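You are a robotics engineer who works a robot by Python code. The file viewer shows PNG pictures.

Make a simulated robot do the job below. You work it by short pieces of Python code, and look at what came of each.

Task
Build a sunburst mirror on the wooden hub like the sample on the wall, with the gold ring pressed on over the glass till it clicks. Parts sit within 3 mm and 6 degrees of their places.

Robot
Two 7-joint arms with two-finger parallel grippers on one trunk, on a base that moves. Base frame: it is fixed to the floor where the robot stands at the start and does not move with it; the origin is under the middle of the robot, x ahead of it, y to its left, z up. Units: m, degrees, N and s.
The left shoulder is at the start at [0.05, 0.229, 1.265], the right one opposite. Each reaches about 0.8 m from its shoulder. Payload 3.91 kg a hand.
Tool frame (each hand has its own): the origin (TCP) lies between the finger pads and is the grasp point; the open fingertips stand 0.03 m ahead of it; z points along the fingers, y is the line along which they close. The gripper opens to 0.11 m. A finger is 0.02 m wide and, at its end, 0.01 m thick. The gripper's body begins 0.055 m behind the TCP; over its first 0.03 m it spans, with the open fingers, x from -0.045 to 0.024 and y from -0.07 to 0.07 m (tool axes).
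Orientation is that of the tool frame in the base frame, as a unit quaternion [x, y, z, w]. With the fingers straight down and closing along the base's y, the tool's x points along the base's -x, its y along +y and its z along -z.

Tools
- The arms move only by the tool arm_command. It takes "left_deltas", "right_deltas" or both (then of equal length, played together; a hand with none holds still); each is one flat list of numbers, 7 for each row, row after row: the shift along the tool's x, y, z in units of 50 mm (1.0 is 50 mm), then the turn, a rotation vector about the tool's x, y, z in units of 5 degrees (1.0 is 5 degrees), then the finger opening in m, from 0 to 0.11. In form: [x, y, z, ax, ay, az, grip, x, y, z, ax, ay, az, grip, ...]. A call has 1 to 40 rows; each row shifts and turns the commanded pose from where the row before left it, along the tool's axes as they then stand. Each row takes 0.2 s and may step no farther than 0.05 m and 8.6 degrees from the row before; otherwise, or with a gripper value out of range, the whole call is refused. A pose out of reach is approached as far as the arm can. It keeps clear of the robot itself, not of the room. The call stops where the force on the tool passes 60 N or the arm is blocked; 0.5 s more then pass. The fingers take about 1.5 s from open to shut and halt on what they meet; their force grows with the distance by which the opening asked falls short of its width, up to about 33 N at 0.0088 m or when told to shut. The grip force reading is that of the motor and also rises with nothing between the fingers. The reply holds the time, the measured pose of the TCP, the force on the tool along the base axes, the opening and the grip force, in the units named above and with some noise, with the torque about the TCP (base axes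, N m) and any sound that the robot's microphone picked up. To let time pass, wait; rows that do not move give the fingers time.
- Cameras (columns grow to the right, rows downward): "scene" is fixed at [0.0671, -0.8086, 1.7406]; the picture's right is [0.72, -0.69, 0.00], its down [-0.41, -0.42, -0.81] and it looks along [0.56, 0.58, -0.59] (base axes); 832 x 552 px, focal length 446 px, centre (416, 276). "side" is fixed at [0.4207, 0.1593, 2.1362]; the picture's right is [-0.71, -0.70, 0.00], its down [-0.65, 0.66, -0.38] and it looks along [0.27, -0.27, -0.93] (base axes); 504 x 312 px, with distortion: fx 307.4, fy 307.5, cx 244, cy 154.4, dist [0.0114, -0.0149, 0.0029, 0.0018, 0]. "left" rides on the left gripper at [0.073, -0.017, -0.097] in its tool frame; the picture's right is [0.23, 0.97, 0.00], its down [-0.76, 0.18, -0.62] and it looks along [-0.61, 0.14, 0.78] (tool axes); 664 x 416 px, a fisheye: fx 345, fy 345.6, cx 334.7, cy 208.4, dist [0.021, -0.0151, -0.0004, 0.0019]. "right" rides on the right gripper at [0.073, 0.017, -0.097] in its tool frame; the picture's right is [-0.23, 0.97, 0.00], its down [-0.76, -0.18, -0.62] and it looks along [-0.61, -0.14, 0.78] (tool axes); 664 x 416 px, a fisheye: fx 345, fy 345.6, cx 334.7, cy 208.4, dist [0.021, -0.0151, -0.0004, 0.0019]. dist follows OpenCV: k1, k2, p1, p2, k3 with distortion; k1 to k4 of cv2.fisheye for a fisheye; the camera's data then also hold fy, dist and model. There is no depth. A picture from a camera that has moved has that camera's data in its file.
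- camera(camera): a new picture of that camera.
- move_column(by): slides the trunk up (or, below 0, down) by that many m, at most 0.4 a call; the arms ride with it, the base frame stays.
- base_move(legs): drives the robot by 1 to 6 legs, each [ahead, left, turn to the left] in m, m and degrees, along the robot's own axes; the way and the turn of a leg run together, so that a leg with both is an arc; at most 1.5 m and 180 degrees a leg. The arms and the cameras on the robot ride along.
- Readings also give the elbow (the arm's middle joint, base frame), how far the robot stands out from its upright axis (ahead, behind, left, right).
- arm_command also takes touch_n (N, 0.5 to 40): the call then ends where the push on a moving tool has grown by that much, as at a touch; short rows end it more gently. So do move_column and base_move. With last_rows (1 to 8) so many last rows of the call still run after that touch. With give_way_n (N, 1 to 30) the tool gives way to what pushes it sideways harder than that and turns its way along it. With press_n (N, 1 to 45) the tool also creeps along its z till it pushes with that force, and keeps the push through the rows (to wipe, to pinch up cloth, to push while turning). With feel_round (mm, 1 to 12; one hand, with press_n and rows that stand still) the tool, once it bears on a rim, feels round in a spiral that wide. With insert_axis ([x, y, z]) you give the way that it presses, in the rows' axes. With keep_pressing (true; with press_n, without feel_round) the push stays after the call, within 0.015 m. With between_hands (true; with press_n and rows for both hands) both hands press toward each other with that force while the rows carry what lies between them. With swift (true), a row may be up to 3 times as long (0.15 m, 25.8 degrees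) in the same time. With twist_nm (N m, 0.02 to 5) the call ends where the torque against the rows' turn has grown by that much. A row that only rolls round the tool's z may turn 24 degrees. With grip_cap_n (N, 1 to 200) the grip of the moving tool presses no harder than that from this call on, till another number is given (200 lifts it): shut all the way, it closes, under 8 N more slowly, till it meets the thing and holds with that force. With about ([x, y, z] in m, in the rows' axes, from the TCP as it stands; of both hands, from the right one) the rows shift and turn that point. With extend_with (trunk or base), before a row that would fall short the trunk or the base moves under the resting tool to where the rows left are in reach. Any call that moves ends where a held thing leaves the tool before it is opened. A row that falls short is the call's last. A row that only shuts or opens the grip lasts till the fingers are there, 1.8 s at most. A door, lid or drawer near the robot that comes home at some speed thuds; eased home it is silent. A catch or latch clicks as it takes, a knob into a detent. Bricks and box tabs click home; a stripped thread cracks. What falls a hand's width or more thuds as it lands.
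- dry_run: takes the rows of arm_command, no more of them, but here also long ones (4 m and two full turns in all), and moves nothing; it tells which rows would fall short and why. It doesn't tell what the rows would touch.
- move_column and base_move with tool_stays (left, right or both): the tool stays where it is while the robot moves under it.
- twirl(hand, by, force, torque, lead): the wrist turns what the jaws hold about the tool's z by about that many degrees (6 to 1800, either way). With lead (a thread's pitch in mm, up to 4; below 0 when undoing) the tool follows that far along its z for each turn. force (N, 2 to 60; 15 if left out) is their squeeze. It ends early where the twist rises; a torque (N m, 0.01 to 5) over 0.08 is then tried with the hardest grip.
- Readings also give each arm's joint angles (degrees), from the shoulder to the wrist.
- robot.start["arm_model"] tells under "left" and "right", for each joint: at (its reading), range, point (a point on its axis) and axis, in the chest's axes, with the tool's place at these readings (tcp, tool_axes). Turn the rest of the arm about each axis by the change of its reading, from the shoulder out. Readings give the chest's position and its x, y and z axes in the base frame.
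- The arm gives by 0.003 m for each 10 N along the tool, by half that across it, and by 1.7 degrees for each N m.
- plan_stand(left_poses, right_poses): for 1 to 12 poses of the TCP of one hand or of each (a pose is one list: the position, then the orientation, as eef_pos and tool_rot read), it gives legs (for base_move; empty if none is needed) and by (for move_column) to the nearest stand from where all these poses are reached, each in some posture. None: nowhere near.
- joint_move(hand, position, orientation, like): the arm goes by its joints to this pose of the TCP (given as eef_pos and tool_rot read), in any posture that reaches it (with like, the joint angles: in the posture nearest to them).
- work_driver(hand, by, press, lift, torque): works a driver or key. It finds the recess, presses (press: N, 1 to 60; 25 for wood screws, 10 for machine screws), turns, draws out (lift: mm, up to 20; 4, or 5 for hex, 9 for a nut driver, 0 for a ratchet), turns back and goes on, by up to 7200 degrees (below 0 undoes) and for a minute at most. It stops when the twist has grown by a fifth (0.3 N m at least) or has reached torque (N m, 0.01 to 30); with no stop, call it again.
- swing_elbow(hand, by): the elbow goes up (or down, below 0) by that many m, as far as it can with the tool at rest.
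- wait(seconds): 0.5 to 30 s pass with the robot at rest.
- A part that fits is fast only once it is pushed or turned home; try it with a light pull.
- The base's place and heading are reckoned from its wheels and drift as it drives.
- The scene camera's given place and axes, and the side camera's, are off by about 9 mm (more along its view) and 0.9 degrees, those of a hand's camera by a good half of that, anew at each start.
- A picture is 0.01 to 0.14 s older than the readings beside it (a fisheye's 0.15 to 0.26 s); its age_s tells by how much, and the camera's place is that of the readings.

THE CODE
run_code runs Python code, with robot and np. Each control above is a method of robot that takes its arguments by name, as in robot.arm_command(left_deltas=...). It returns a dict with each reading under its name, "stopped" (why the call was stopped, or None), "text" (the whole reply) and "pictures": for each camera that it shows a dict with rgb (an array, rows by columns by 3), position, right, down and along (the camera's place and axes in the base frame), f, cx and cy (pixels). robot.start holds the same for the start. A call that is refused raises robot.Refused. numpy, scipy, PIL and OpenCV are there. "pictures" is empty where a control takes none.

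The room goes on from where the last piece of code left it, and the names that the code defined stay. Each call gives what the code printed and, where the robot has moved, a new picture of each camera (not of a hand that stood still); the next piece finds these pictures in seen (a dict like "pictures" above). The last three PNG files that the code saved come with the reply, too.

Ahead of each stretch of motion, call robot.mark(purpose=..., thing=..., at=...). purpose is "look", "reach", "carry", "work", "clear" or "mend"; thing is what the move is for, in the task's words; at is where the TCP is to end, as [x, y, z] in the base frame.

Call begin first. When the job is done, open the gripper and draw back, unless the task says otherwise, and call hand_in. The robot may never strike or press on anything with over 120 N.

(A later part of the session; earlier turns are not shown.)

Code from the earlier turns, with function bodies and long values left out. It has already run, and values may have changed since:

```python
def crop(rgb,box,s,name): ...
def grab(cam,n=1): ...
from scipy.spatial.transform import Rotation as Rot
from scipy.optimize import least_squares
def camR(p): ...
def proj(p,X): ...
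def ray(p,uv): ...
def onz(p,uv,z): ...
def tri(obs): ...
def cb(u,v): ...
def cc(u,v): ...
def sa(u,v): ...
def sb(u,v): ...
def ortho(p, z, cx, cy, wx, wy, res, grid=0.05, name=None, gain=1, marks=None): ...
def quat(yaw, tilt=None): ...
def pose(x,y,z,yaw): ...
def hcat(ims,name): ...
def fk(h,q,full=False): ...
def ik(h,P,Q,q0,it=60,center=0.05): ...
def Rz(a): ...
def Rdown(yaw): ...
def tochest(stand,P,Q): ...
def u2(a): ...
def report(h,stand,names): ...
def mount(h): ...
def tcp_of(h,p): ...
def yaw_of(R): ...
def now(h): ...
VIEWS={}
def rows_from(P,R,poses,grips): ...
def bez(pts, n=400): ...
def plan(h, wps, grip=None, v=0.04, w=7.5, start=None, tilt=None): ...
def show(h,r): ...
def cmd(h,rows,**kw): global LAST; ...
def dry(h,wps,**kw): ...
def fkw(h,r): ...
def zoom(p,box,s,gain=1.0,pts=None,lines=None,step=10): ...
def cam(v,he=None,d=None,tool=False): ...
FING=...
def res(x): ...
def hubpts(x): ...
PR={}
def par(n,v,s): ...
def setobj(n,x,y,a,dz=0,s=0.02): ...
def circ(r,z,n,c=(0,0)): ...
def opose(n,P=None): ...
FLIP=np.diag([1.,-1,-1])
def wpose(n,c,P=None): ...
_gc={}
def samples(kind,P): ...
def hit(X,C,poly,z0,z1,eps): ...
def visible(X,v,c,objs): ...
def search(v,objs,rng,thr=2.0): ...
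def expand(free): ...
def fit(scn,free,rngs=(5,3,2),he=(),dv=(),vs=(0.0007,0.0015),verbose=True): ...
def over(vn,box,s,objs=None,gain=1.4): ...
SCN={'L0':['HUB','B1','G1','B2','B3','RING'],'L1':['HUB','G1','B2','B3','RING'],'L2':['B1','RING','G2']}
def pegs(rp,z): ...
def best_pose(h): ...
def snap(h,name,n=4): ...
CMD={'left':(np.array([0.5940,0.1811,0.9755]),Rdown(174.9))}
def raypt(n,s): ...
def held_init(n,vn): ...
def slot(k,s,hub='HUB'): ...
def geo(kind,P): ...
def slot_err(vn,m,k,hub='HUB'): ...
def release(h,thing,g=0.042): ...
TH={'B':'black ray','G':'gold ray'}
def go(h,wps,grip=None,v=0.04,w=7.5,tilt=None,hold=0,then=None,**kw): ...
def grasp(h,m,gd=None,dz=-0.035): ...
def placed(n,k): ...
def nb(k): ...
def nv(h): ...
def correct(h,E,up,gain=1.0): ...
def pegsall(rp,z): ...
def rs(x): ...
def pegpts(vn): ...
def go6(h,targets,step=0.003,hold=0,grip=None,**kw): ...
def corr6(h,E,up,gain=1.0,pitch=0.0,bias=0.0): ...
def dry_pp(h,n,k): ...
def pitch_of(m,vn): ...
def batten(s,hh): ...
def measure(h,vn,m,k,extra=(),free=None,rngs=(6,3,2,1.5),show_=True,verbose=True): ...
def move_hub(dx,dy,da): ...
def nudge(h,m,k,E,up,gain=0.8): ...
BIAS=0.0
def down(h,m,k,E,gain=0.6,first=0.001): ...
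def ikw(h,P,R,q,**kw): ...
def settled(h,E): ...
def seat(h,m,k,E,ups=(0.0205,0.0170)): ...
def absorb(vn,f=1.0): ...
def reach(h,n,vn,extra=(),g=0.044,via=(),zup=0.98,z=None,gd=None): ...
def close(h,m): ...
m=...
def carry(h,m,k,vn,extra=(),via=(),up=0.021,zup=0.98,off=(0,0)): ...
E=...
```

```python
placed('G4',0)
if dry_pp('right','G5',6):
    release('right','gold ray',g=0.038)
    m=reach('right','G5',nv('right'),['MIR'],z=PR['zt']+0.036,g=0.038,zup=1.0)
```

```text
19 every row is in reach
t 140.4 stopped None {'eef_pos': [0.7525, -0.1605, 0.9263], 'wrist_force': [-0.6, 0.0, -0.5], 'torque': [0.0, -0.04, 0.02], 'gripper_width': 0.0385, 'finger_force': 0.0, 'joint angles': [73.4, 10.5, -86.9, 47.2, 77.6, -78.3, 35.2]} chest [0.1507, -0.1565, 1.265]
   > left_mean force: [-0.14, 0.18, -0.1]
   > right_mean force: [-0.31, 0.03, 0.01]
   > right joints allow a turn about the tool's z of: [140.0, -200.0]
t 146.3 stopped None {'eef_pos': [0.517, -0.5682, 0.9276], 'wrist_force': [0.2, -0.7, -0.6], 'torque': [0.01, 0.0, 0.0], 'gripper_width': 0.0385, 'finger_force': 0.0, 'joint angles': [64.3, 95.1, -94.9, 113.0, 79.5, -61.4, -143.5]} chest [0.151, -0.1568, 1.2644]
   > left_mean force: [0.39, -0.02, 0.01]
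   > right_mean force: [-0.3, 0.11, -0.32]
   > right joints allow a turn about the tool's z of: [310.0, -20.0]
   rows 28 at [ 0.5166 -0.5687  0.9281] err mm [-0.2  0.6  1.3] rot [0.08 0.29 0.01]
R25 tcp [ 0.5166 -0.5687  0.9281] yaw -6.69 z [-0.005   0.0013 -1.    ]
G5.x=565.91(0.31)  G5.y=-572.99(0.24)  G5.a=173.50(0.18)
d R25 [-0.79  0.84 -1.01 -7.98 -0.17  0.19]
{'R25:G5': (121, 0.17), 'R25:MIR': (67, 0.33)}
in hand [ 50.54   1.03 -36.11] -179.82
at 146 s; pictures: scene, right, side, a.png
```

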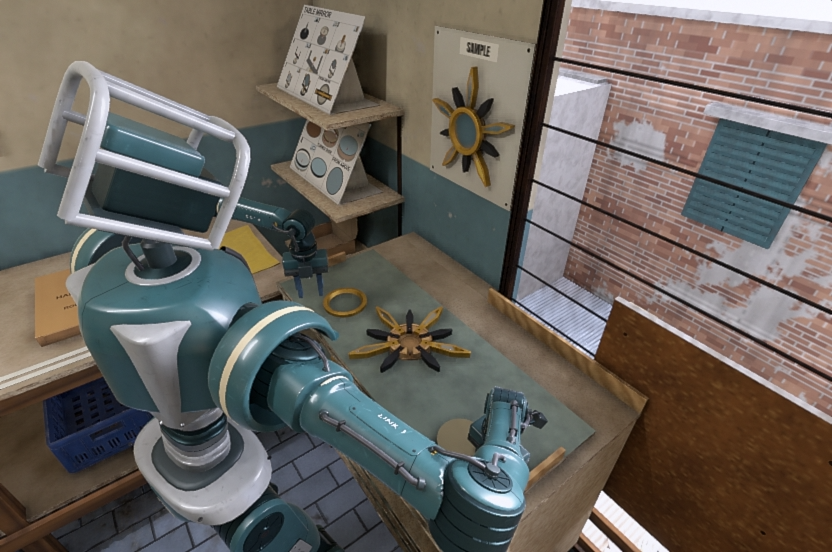

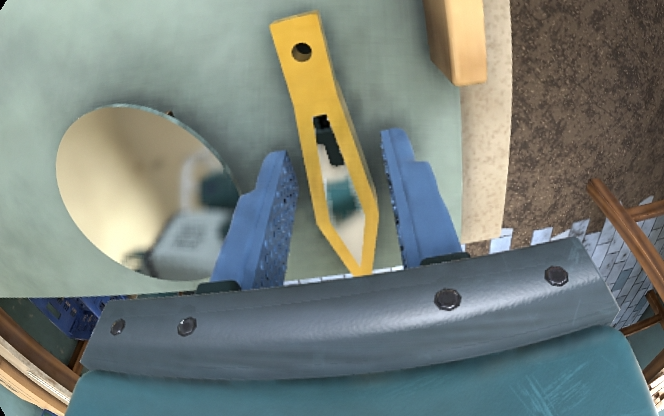

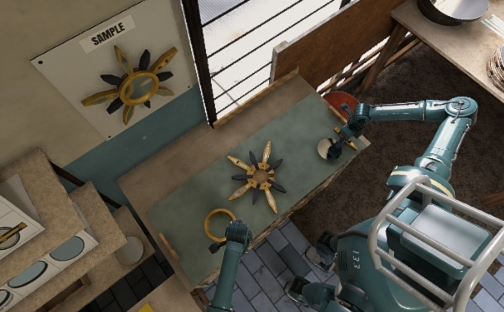

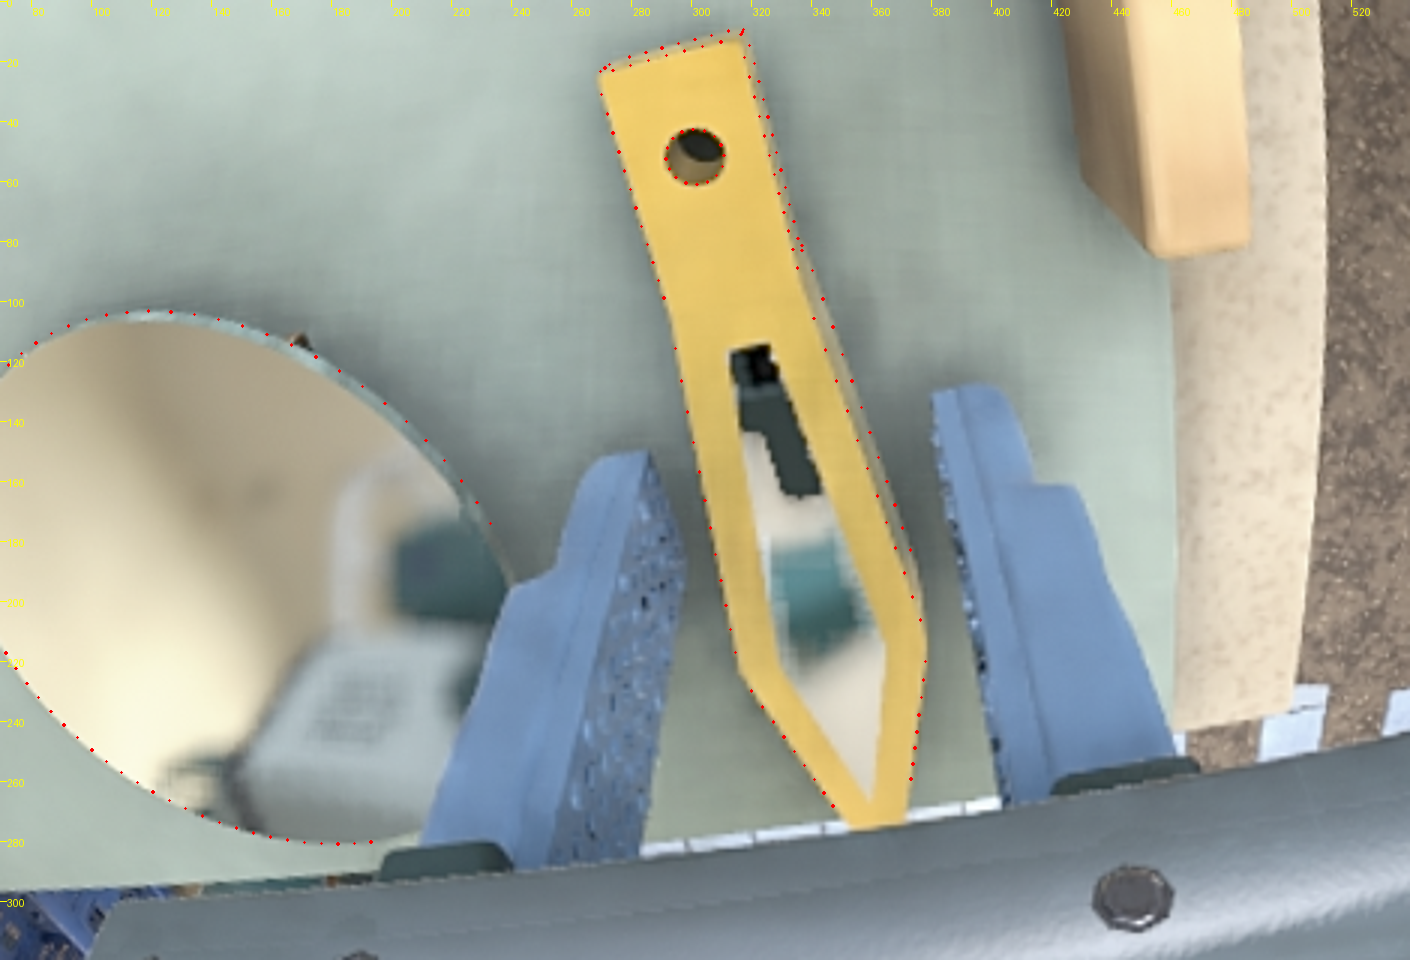

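```python
_geo1=geo
def geo(kind,P):
    if kind!='M': return _geo1(kind,P)
    r,t=P['M.r'],P['M.t']
    return circ(r,t,90)+circ(r,0,90),[([r*u2(a) for a in range(0,360,4)],0,t)]
_gc.clear()
for k in 'xya': PR['G5.'+k]={'x':0.5664,'y':-0.5751,'a':np.radians(173.3)}[k]
fit({'R25':SCN['R25']},[],rngs=(6,3,2),dv=['R25'],vs=(0.002,0.002)); m=held_init('G5','R25')
if close('right',m):
    E=carry('right',m,6,nv('right'),up=0.027,zup=0.99)
    E=seat('right',m,6,E,ups=(0.0215,0.018))
```

```text
d R25 [-0.25 -1.32 -0.85 -0.77  1.05 -1.58]
{'R25:G5': (120, 0.14), 'R25:MIR': (94, 0.1)}
in hand [ 50.56   0.91 -36.18] -179.92
t 147.0 stopped None {'eef_pos': [0.517, -0.5682, 0.9278], 'wrist_force': [-0.6, -0.2, -0.6], 'torque': [-0.04, 0.0, 0.01], 'gripper_width': 0.0236, 'finger_force': 33.3, 'joint angles': [64.3, 95.1, -94.9, 113.0, 79.5, -61.4, -143.5]} chest [0.151, -0.1568, 1.2644]
   > left_mean force: [-0.23, 0.09, -0.35]
   > right_mean force: [0.0, 0.08, 0.11]
   > right joints allow a turn about the tool's z of: [310.0, -20.0]
t 150.5 stopped None {'eef_pos': [0.5991, -0.2509, 0.9548], 'wrist_force': [-0.7, 0.4, -1.1], 'torque': [0.01, 0.02, -0.02], 'gripper_width': 0.0236, 'finger_force': 33.2, 'joint angles': [74.6, 42.7, -93.0, 106.0, 75.3, -80.4, -153.7]} chest [0.1509, -0.1567, 1.2655]
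   > left_mean force: [0.07, -0.21, -0.24]
   > right_mean force: [0.19, -0.35, -0.3]
   > right joints allow a turn about the tool's z of: [340.0, -20.0]
   rows 17 at [ 0.5983 -0.2513  0.9552] err mm [2.1 1.1 1.5] rot [-0.07  0.1   0.  ]
R26 tcp [ 0.5983 -0.2513  0.9552] yaw 47.9 z [-0.0017 -0.0012 -1.    ]
G5@.x=50.46(0.10)  G5@.y=0.42(0.07)  G5@.a=180.35(0.11)  G5@.dz=-36.52(0.36)  G5@.rx=-0.20(0.29)  G5@.ry=0.32(0.28)  G2p.x=619.23(0.13)  G2p.y=-163.03(0.10)  G2p.a=155.39(0.10)  B3p.x=615.68(0.08)  B3p.y=-190.65(0.07)  B3p.a=191.36(0.12)  B5p.x=654.86(0.09)  B5p.y=-226.17(0.10)  B5p.a=264.05(0.12)  G3p.x=682.27(0.23)  G3p.y=-220.10(0.27)  G3p.a=299.93(0.18)
d R26 [-0.38 -0.57 -0.99 -0.   -0.07 -0.11]
{'R26:HUB': (114, 0.18), 'R26:G5@': (95, 0.11), 'R26:G2p': (84, 0.14), 'R26:B3p': (112, 0.17), 'R26:B5p': (69, 0.1), 'R26:G3p': (27, 0.06)}
R26 G5@ hole vs peg: radial, lateral, up mm [-1.4   0.51 26.8 ] yaw 0.34 pitch(tip up) -0.21 roll -0.22
t 151.4 stopped None {'eef_pos': [0.5962, -0.2522, 0.951], 'wrist_force': [-0.4, -0.7, 0.1], 'torque': [-0.01, 0.0, 0.01], 'gripper_width': 0.0236, 'finger_force': 33.1, 'joint angles': [74.1, 42.7, -93.3, 105.9, 74.8, -80.0, -153.5]} chest [0.1509, -0.1566, 1.2655]
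   > left_mean force: [0.24, 0.05, 0.14]
   > right_mean force: [-0.16, 0.57, -0.07]
   > right joints allow a turn about the tool's z of: [340.0, -20.0]
   rows 4 at [ 0.5965 -0.252   0.9503] err mm [0.4 0.3 0.4] rot [-0.09  0.12  0.23]
R27 tcp [ 0.5965 -0.252   0.9503] yaw 47.81 z [-0.0021 -0.0015 -1.    ]
R27 G5@ hole vs peg: radial, lateral, up mm [-0.14 -0.37 22.71] yaw 0.22 pitch(tip up) -0.31 roll -0.14
t 153.0 stopped stopped in row 5 (right hand): the force on the tool changed by as much as was asked; the commanded pose now lies on the row's line, as far along as the tool got {'eef_pos': [0.5948, -0.2511, 0.9433], 'wrist_force': [-0.7, 0.7, 0.1], 'torque': [-0.01, -0.01, 0.0], 'gripper_width': 0.0237, 'finger_force': 33.1, 'joint angles': [73.3, 42.4, -93.6, 105.6, 74.0, -79.3, -153.4]} chest [0.1508, -0.1567, 1.2655]
   > right joints allow a turn about the tool's z of: [350.0, -20.0]
   > stopped in row 5 (right hand): the force on the tool changed by as much as was asked; the commanded pose now lies on the row's line, as far along as the tool got
   rows 12 at [ 0.595  -0.2511  0.943 ] err mm [-1.1  1.4 18.8] rot [-0.04  0.12  0.3 ]
R28 tcp [ 0.595  -0.2511  0.943 ] yaw 47.89 z [-0.0021 -0.0007 -1.    ]
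G5@.x=50.51(0.10)  G5@.y=0.34(0.08)  G5@.a=180.25(0.12)  G5@.dz=-35.97(0.34)  G5@.rx=0.02(0.28)  G5@.ry=1.01(0.27)  G2p.x=619.20(0.13)  G2p.y=-162.93(0.10)  G2p.a=155.38(0.10)  B3p.x=615.68(0.07)  B3p.y=-190.57(0.07)  B3p.a=191.41(0.12)  B5p.x=654.95(0.09)  B5p.y=-226.22(0.10)  B5p.a=264.02(0.12)  G3p.x=682.36(0.23)  G3p.y=-220.20(0.27)  G3p.a=299.93(0.18)
d R28 [ 0.06 -0.82 -1.07  0.39 -0.07 -1.41]
{'R28:HUB': (110, 0.18), 'R28:G5@': (97, 0.14), 'R28:G2p': (81, 0.13), 'R28:B3p': (110, 0.19), 'R28:B5p': (67, 0.16), 'R28:G3p': (26, 0.04)}
R28 G5@ hole vs peg: radial, lateral, up mm [ 0.5  -1.41 15.09] yaw 0.16 pitch(tip up) -0.92 roll -0.05
at 153 s; pictures: scene, right, side, a.png
```

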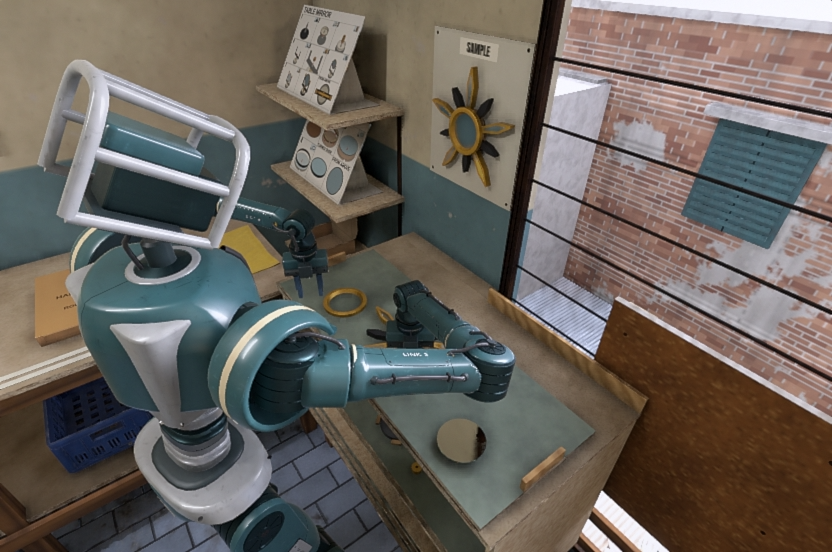

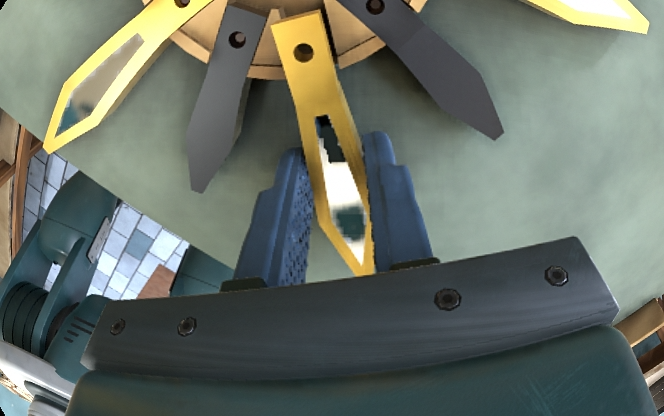

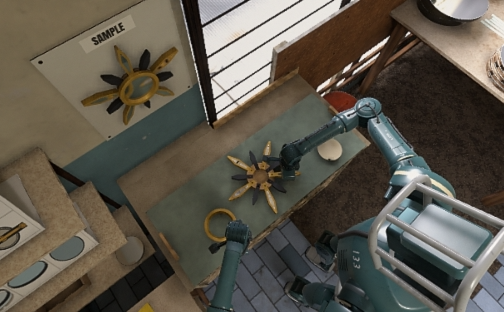

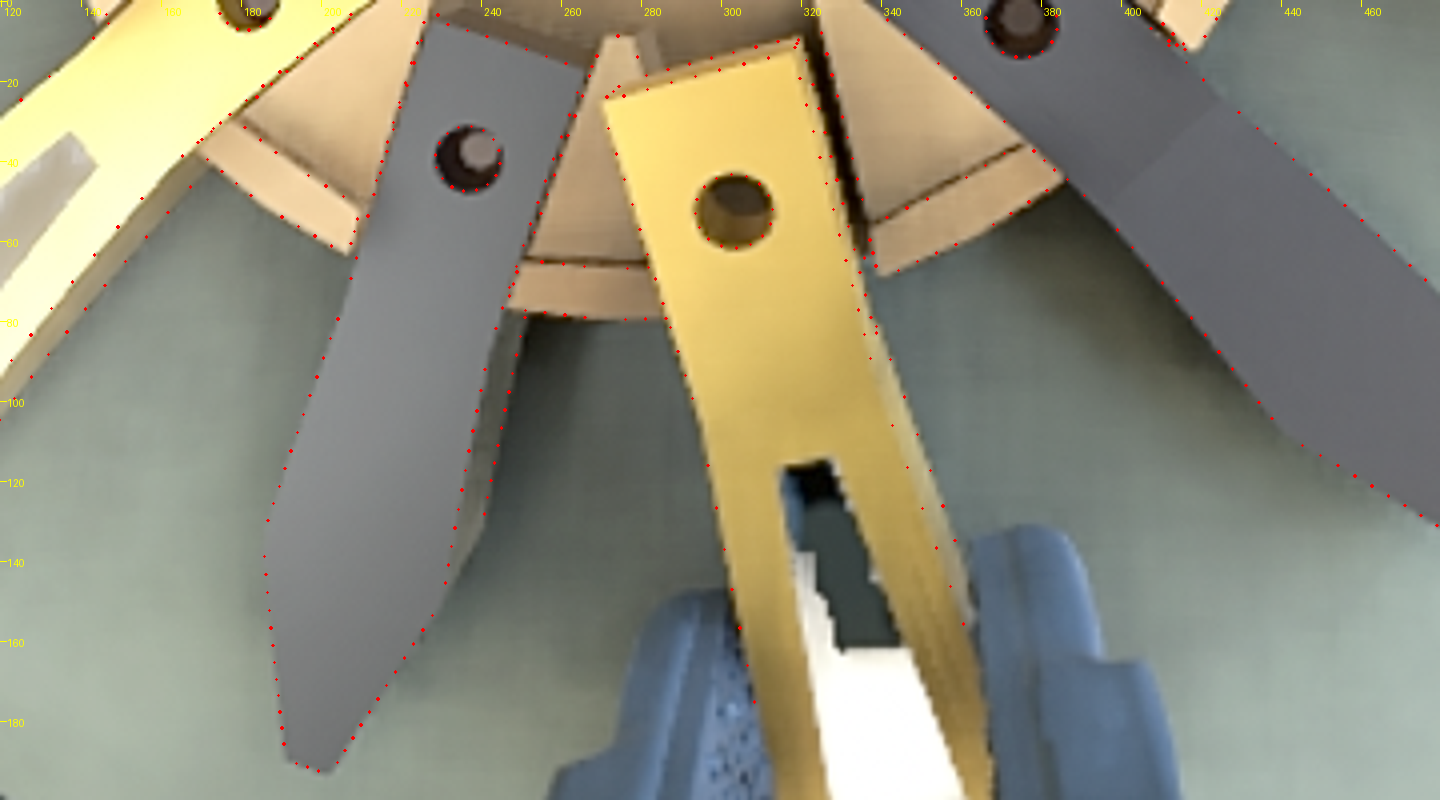

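```python
E=(E[0],0,*E[2:]); go6('right',[corr6('right',E,0.0147,gain=0.7,pitch=0.8)],hold=2); E=measure('right',nv('right'),m,6,verbose=False)
if abs(E[0][1])<0.0005 and abs(E[0][0]-BIAS)<0.0012: E=down('right',m,6,E,gain=0.6,first=0.001)
```

```text
t 153.7 stopped None {'eef_pos': [0.5961, -0.2508, 0.9438], 'wrist_force': [-0.8, 0.5, -0.3], 'torque': [0.03, 0.03, 0.0], 'gripper_width': 0.0237, 'finger_force': 33.0, 'joint angles': [73.6, 41.9, -93.5, 104.7, 74.8, -80.0, -153.9]} chest [0.1509, -0.1566, 1.2655]
   > left_mean force: [0.17, 0.33, 0.18]
   > right_mean force: [0.41, 0.25, 0.17]
   > right joints allow a turn about the tool's z of: [340.0, -20.0]
   rows 3 at [ 0.597  -0.2511  0.9441] err mm [-0.4  1.5  0.8] rot [0.04 0.16 0.24]
R29 tcp [ 0.597  -0.2511  0.9441] yaw 47.82 z [-0.0122 -0.0098 -0.9999]
R29 G5@ hole vs peg: radial, lateral, up mm [ 0.46 -0.35 15.58] yaw 0.17 pitch(tip up) -0.13 roll -0.29
t 155.8 stopped stopped in row 8 (right hand): the force on the tool changed by as much as was asked; the commanded pose now lies on the row's line, as far along as the tool got {'eef_pos': [0.5971, -0.2523, 0.9277], 'wrist_force': [0.1, 0.7, 0.2], 'torque': [0.01, 0.0, -0.02], 'gripper_width': 0.0237, 'finger_force': 32.8, 'joint angles': [71.9, 41.5, -94.2, 103.4, 73.2, -78.4, -154.3]} chest [0.1508, -0.1567, 1.2655]
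   > right joints allow a turn about the tool's z of: [350.0, -20.0]
   > stopped in row 8 (right hand): the force on the tool changed by as much as was asked; the commanded pose now lies on the row's line, as far along as the tool got
   rows 9 at [ 0.5968 -0.2522  0.928 ] err mm [-1.   0.3  3.3] rot [-0.01  0.15  0.28]
R30 tcp [ 0.5968 -0.2522  0.928 ] yaw 47.87 z [-0.012  -0.0107 -0.9999]
G5@.x=50.42(0.18)  G5@.y=0.40(0.12)  G5@.a=180.34(0.15)  G5@.dz=-36.04(0.45)  G5@.rx=-0.14(0.33)  G5@.ry=0.76(0.39)  G2p.x=619.01(0.10)  G2p.y=-162.79(0.08)  G2p.a=154.91(0.09)  B3p.x=615.69(0.06)  B3p.y=-190.55(0.06)  B3p.a=190.74(0.10)  B5p.x=655.09(0.07)  B5p.y=-226.03(0.09)  B5p.a=263.34(0.10)  G3p.x=682.23(0.19)  G3p.y=-220.20(0.31)  G3p.a=299.59(0.17)
d R30 [-0.22 -0.34 -0.67  0.31 -0.23 -6.18]
{'R30:HUB': (134, 0.17), 'R30:G5@': (72, 0.14), 'R30:G2p': (87, 0.14), 'R30:B3p': (109, 0.18), 'R30:B5p': (77, 0.18), 'R30:G3p': (25, 0.06)}
R30 G5@ hole vs peg: radial, lateral, up mm [ 0.49  0.32 -0.23] yaw -0.04 pitch(tip up) 0.13 roll -0.25
at 156 s; pictures: scene, right, side, a.png
```

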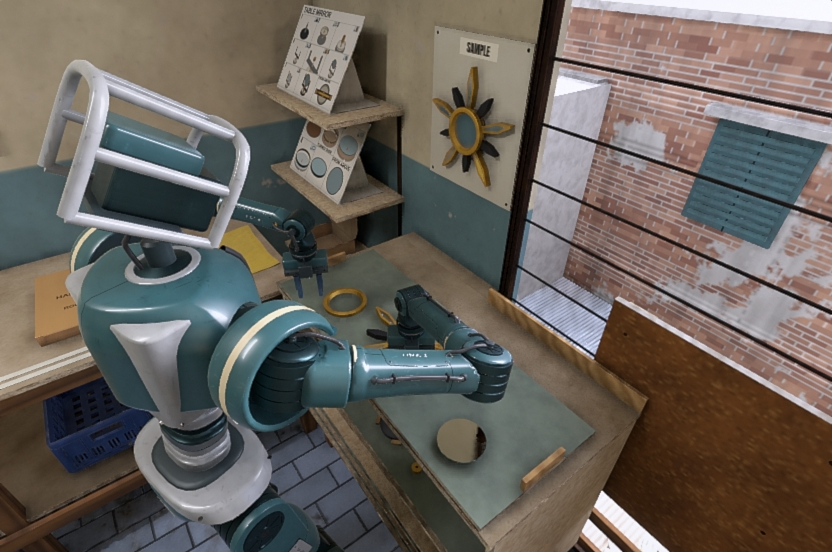

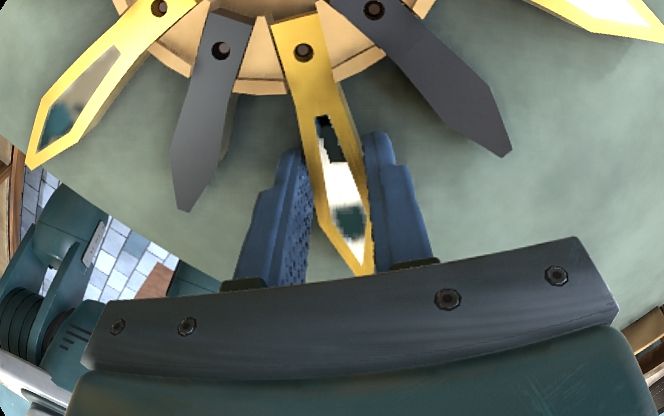

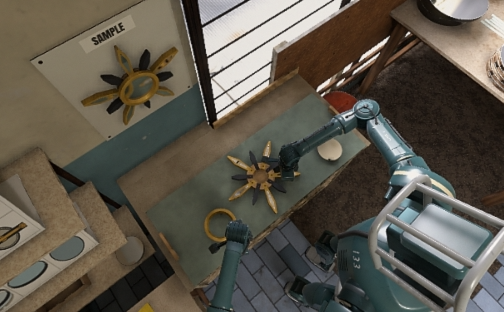

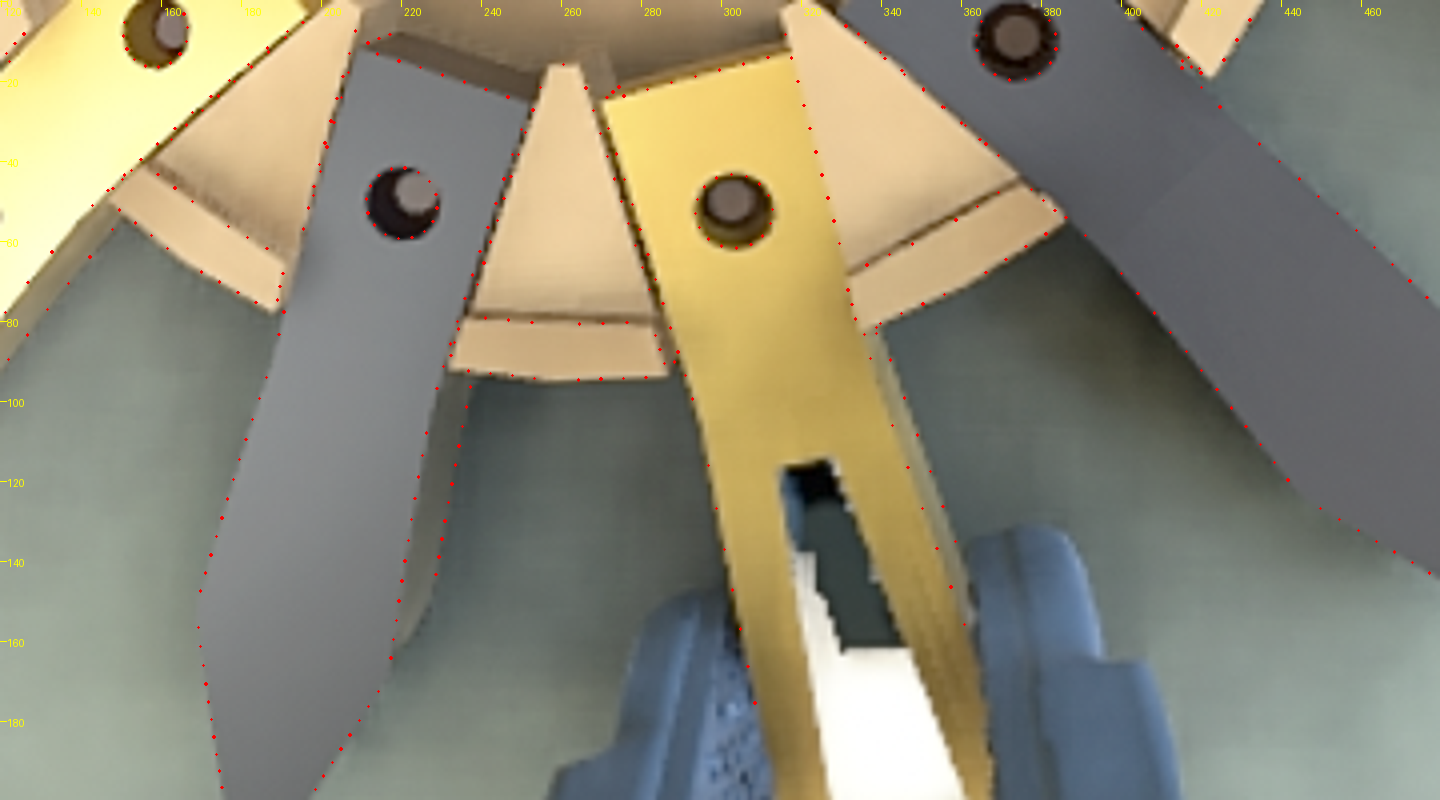

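```python
placed('G5',6); absorb(E[4],0.8)
hubsave={k:PR[k] for k in PR if k.startswith('HUB.')}
sc2={'R0':['B4','G3','G4','G5','MIR'],'R1':['B4','G3','G4','G5','B5','MIR'],'R2':['B4','G3','G4','G5','MIR'],'R18':SCN['R18'],'R25':SCN['R25']}
fit(sc2,['MIR.x','MIR.y','MIR.dz','MIR.rx','MIR.ry','M.*'],rngs=(3,2,1.5),dv=list(sc2),vs=(0.001,0.002))
mc=np.array([PR['MIR.x'],PR['MIR.y']])
X=tri([(cam(VIEWS['R18']),(499,192)),(cam(VIEWS['R25']),(170,111))]); print('stand corner',X,np.linalg.norm(X[0][:2]-mc))
ztop=PR['zt']+PR['MIR.dz']+PR['M.t']; print('top',ztop)
hc=np.array([PR['HUB.x'],PR['HUB.y']]); P=CMD['right'][0]
r=dry('right',[(P[0],P[1],0.99,None),(*mc,0.99,-6),(*mc,0.93,-6),(*mc,0.99,-6),(*hc,0.99,-6),(*hc,0.94,-6)],start=CMD['right'])
def go_g(h,wps,g0,g1,nkeep,v=0.035,hold=2,**kw):
    rows,end=plan(h,wps,g1,v,7.5,start=CMD[h])
    for i in range(nkeep): rows[7*i+6]=g0
    rows+=[0,0,0,0,0,0,g1]*hold
    r=cmd(h,rows,**kw); P,R=best_pose(h); CMD[h]=end
    print('   rows',len(rows)//7,'at',P,'err mm',((P-end[0])*1000).round(1),'rot',np.degrees(Rot.from_matrix(R@end[1].T).as_rotvec()).round(2)); return r
if 'every row is in reach' in r['text']:
    release('right','gold ray')
    robot.mark(purpose='reach',thing='glass',at=[*mc,ztop+0.0265])
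    go_g('right',[(P[0],P[1],0.99,None),(*mc,0.99,-6),(*mc,ztop+0.042,-6)],0.042,0.11,3,hold=3)
    vn=nv('right'); snap('right',vn); SCN[vn]=['MIR']; fit({vn:SCN[vn]},[],rngs=(10,6,3,2),dv=[vn],vs=(0.002,0.0015)); m=held_init('MIR',vn)
    over(vn,(130,0,540,290),3.4).save('a.png')
```

```text
hub 0.6600267437194915 -0.18094150921840352 12.176663720013778
MIR.x=531.81(0.05)  MIR.y=-477.65(0.06)  MIR.dz=17.85(0.10)  MIR.rx=-0.01(0.07)  MIR.ry=0.05(0.09)  M.r=51.97(0.04)  M.t=3.07(0.08)
d R0 [ 0.49 -0.47 -0.97 -0.36 -1.19 -0.03]
d R1 [-0.02  0.1  -0.6  -0.7  -0.81  0.33]
d R2 [-0.41 -0.41 -0.57  0.05 -0.06  0.98]
d R18 [ 0.22 -0.13  0.15  0.49 -0.74 -1.18]
d R25 [-0.23 -1.32 -0.8  -1.05  1.41 -1.81]
{'R0:B4': (128, 0.15), 'R0:G3': (92, 0.32), 'R0:G4': (63, 0.4), 'R0:G5': (119, 0.1), 'R0:MIR': (113, 0.28), 'R1:B4': (136, 0.22), 'R1:G3': (147, 0.14), 'R1:G4': (123, 0.18), 'R1:G5': (145, 0.08), 'R1:B5': (135, 0.18), 'R1:MIR': (76, 0.19), 'R2:B4': (134, 0.15), 'R2:G3': (55, 0.15), 'R2:G4': (118, 0.16), 'R2:G5': (75, 0.14), 'R2:MIR': (70, 0.13), 'R18:G4': (121, 0.13), 'R18:G5': (130, 0.13), 'R18:MIR': (75, 0.08), 'R25:G5': (119, 0.13), 'R25:MIR': (94, 0.09)}
stand corner (array([ 0.562 , -0.5053,  0.8872]), [array([-0.,  0.]), array([0., 0.])]) 0.04092159989744688
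top 0.9116830919413016
11 every row is in reach
t 156.3 stopped None {'eef_pos': [0.5971, -0.2523, 0.9277], 'wrist_force': [0.2, 0.4, 0.2], 'torque': [-0.01, 0.02, -0.04], 'gripper_width': 0.0415, 'finger_force': 0.1, 'joint angles': [71.9, 41.5, -94.2, 103.4, 73.2, -78.4, -154.3]} chest [0.1509, -0.1567, 1.2655]
   > left_mean force: [-0.27, -0.17, 0.11]
   > right_mean force: [0.07, 0.51, -0.01]
   > right joints allow a turn about the tool's z of: [350.0, -20.0]
t 159.2 stopped None {'eef_pos': [0.533, -0.4755, 0.9534], 'wrist_force': [0.5, 0.0, -0.4], 'torque': [0.01, 0.02, 0.03], 'gripper_width': 0.1099, 'finger_force': 0.1, 'joint angles': [66.0, 85.3, -90.0, 120.9, 75.8, -70.8, -126.9]} chest [0.1509, -0.1567, 1.2655]
   > left_mean force: [0.36, -0.06, -0.07]
   > right_mean force: [0.06, 0.12, -0.42]
   > right joints allow a turn about the tool's z of: [290.0, -40.0]
   rows 14 at [ 0.5328 -0.4764  0.9531] err mm [ 1.   1.2 -0.6] rot [0.15 0.26 0.26]
R31 tcp [ 0.5328 -0.4764  0.9531] yaw -5.74 z [-0.0046  0.0025 -1.    ]

d R31 [ 0.14 -0.97 -0.27  0.16  0.28  0.  ]
{'R31:MIR': (115, 0.24)}
in hand [ -0.85  -0.48 -44.24] 5.74
at 159 s; pictures: scene, right, side, a.png
```

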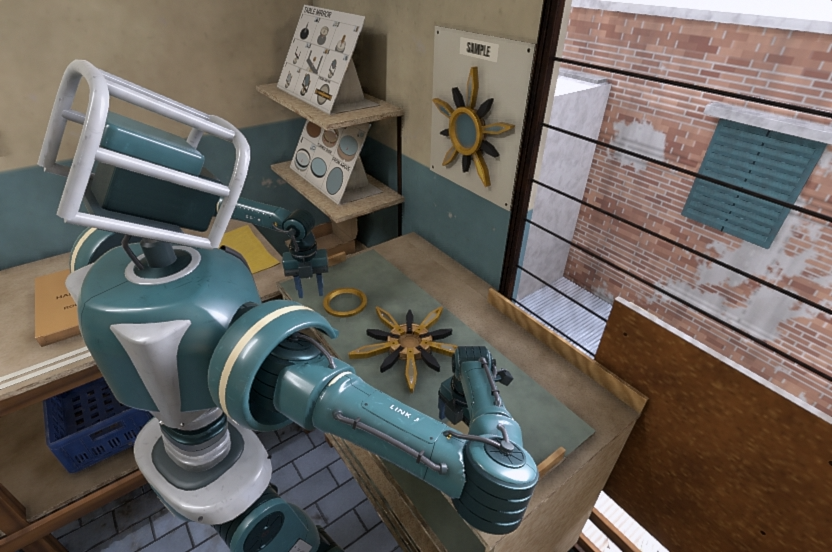

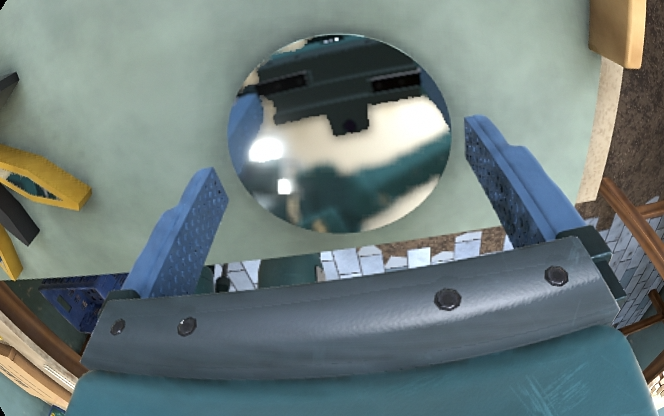

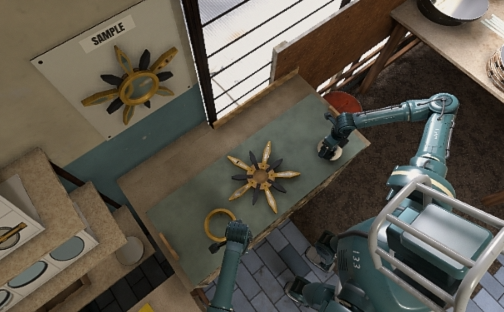

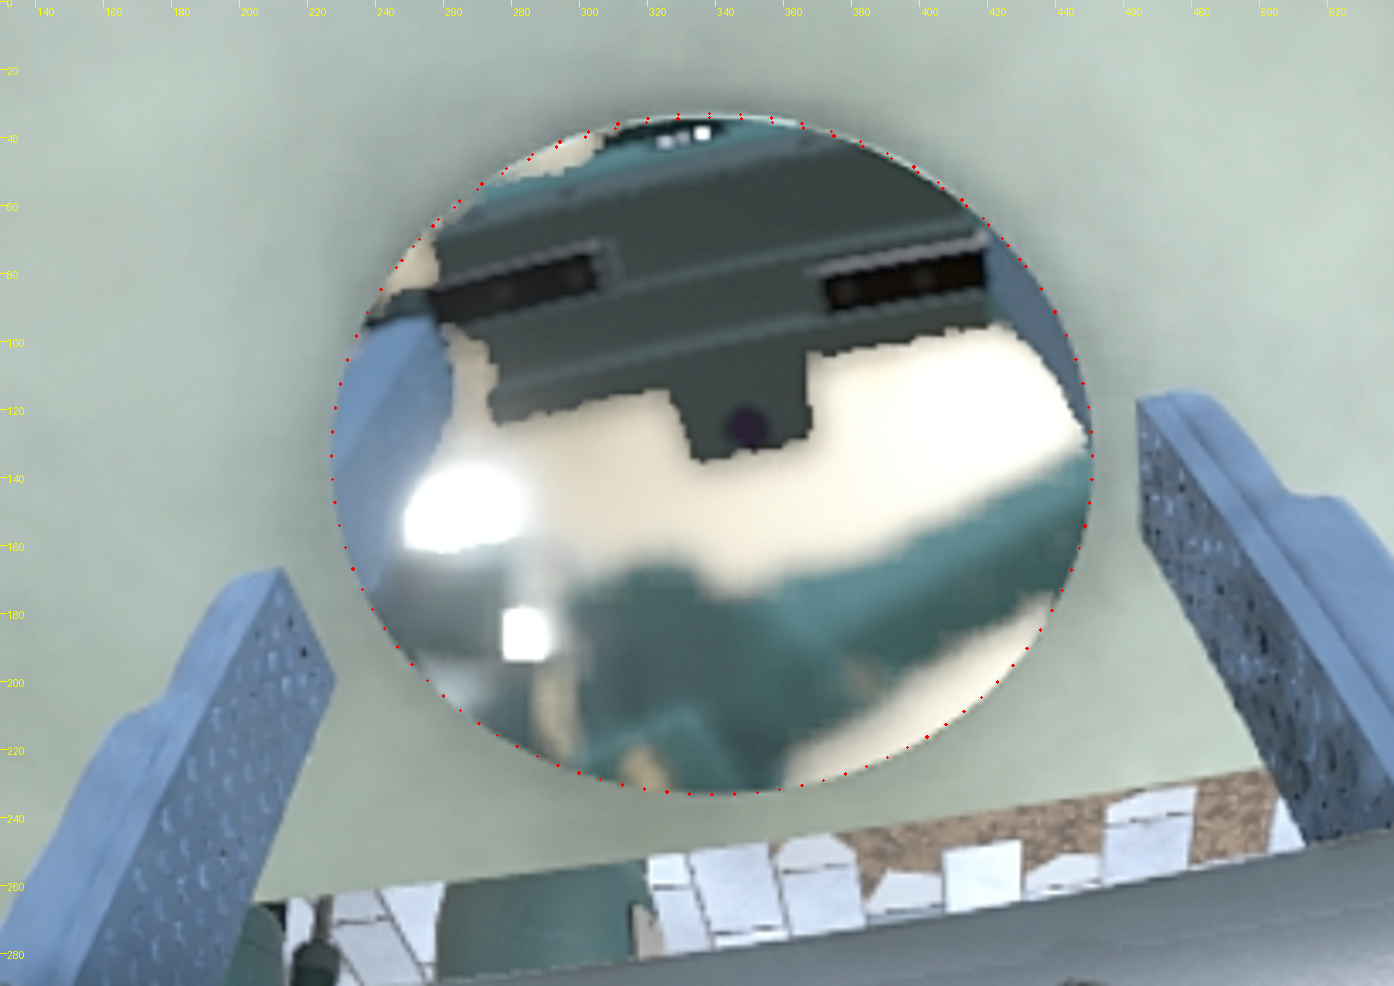

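```python
for h in ('left','right'):
    c=cam(next(v for v in VIEWS.values() if v['h']==h),tool=True); FX=np.array([a for a,b in FING[h]]); FU=np.array([b for a,b in FING[h]])
    def rs(x):
        X=FX.copy(); X[:,:2]+=np.sign(X[:,:2])*x[3:5]; return (proj(c,X+x[:3])-FU).ravel()
    o=least_squares(rs,np.zeros(5),x_scale=1e-3); print(h,(o.x*1000).round(2),np.std(o.fun).round(2))
P,R=CMD['right']; d=R@FLIP@np.array([PR[m+'.x']*0.7,PR[m+'.y']*0.7,0]); dz=PR[m+'.dz']+0.0297
go6('right',[(P+d+[0,0,-0.003],R),(P+d+[0,0,dz],R)],step=0.004,hold=2,touch_n=2.5)
vn=nv('right'); snap('right',vn); SCN[vn]=['MIR']; fit({vn:SCN[vn]},[],rngs=(6,3,2),dv=[vn],vs=(0.002,0.0015)); m=held_init('MIR',vn)
over(vn,(130,0,540,290),3.4).save('a.png')
```

```text
left [-0.2  -0.    0.35 -0.36  0.91] 0.39
right [-0.42 -0.13  0.8  -0.19  1.03] 0.65
t 160.6 stopped None {'eef_pos': [0.5325, -0.4774, 0.9393], 'wrist_force': [-0.4, 0.3, 0.1], 'torque': [-0.06, 0.0, -0.03], 'gripper_width': 0.1099, 'finger_force': 0.1, 'joint angles': [64.5, 84.6, -90.9, 119.9, 74.4, -68.7, -126.6]} chest [0.1509, -0.1566, 1.2655]
   > left_mean force: [0.2, 0.14, -0.09]
   > right_mean force: [0.07, -0.24, -0.17]
   > right joints allow a turn about the tool's z of: [290.0, -40.0]
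   rows 6 at [ 0.532  -0.4772  0.94  ] err mm [0.8 0.7 0.8] rot [0.19 0.26 0.24]
R32 tcp [ 0.532  -0.4772  0.94  ] yaw -5.76 z [-0.0045  0.0032 -1.    ]

d R32 [-0.5  -1.27 -0.32  0.23  0.26 -0.  ]
{'R32:MIR': (113, 0.2)}
in hand [  0.39   0.8  -31.03] 5.76
at 161 s; pictures: scene, right, side, a.png
```

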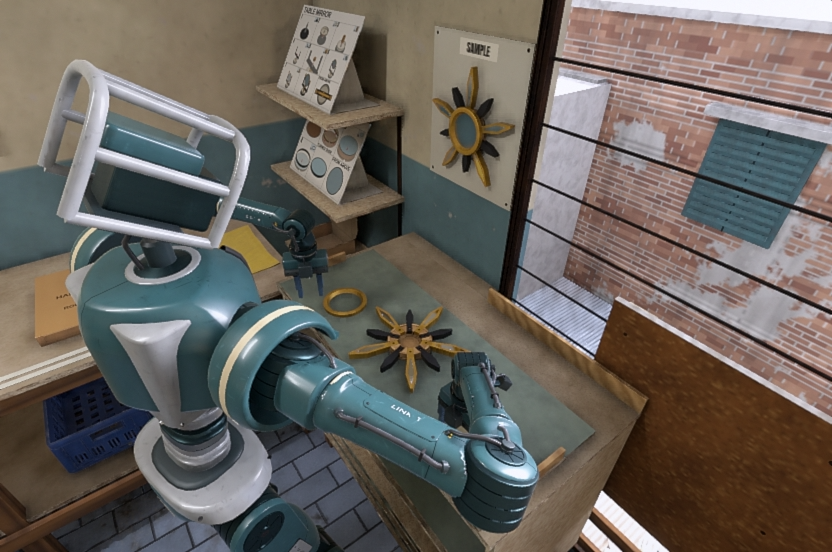

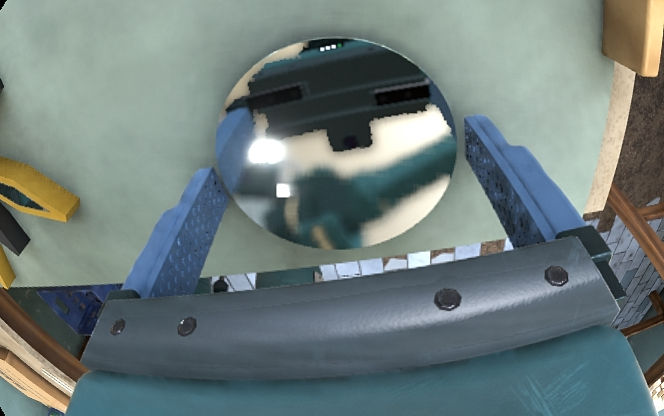

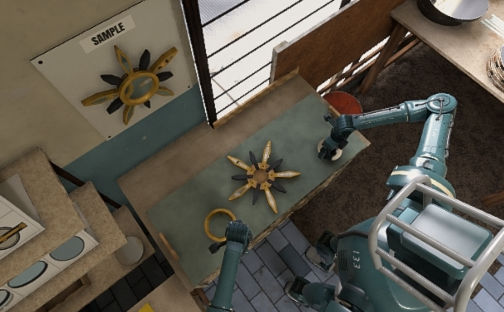

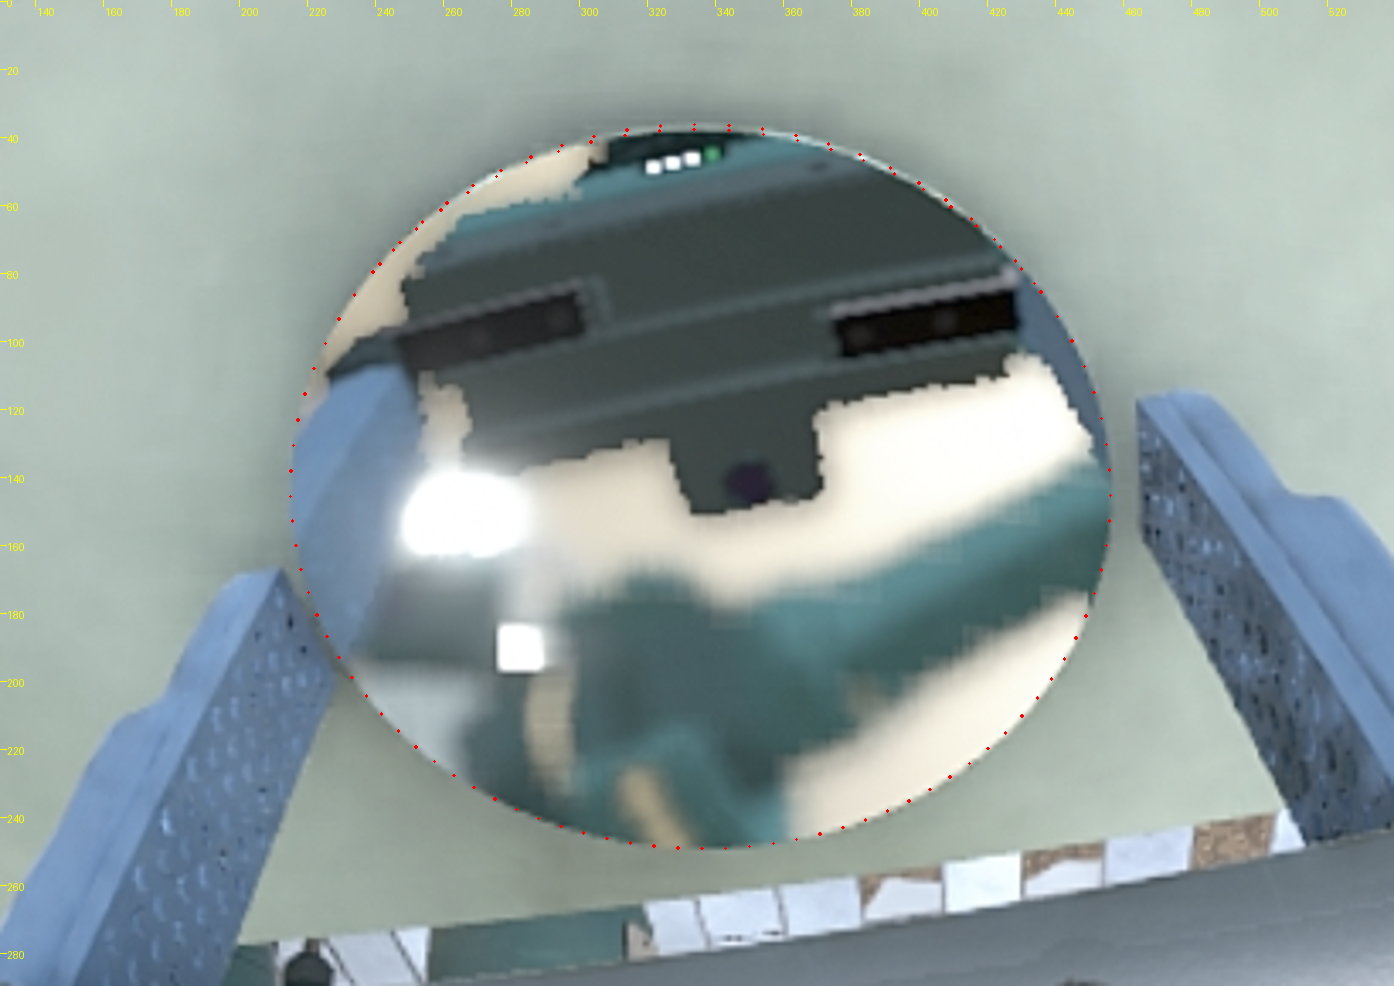

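```python
P,R=CMD['right']
r=go('right',[(P[0],P[1]+0.0003,P[2]-0.0008,None)],hold=1,then=0.0,grip_cap_n=15)
vn=nv('right'); snap('right',vn); SCN[vn]=['MIR']; fit({vn:SCN[vn]},[],rngs=(6,3,2),dv=[vn],vs=(0.002,0.0015)); m=held_init('MIR',vn)
over(vn,(130,0,540,290),3.4).save('a.png')
```

```text
t 161.8 stopped None {'eef_pos': [0.5313, -0.4773, 0.9387], 'wrist_force': [-0.4, -0.4, 0.0], 'torque': [0.04, 0.04, 0.03], 'gripper_width': 0.1031, 'finger_force': 12.4, 'joint angles': [64.3, 84.5, -90.9, 119.8, 74.3, -68.6, -126.6]} chest [0.1509, -0.1567, 1.2655]
   > left_mean force: [-0.19, -0.22, -0.07]
   > right_mean force: [-0.12, -0.28, -0.08]
   > right joints allow a turn about the tool's z of: [290.0, -40.0]
   rows 3 at [ 0.5317 -0.4773  0.9388] err mm [0.5 0.3 0.5] rot [0.18 0.3  0.25]
R33 tcp [ 0.5317 -0.4773  0.9388] yaw -5.75 z [-0.0053  0.0031 -1.    ]

d R33 [ 0.29 -0.49 -0.57  0.4   0.19 -0.  ]
{'R33:MIR': (107, 0.21)}
in hand [  0.02   0.07 -29.65] 5.75
at 162 s; pictures: scene, right, side, a.png
```

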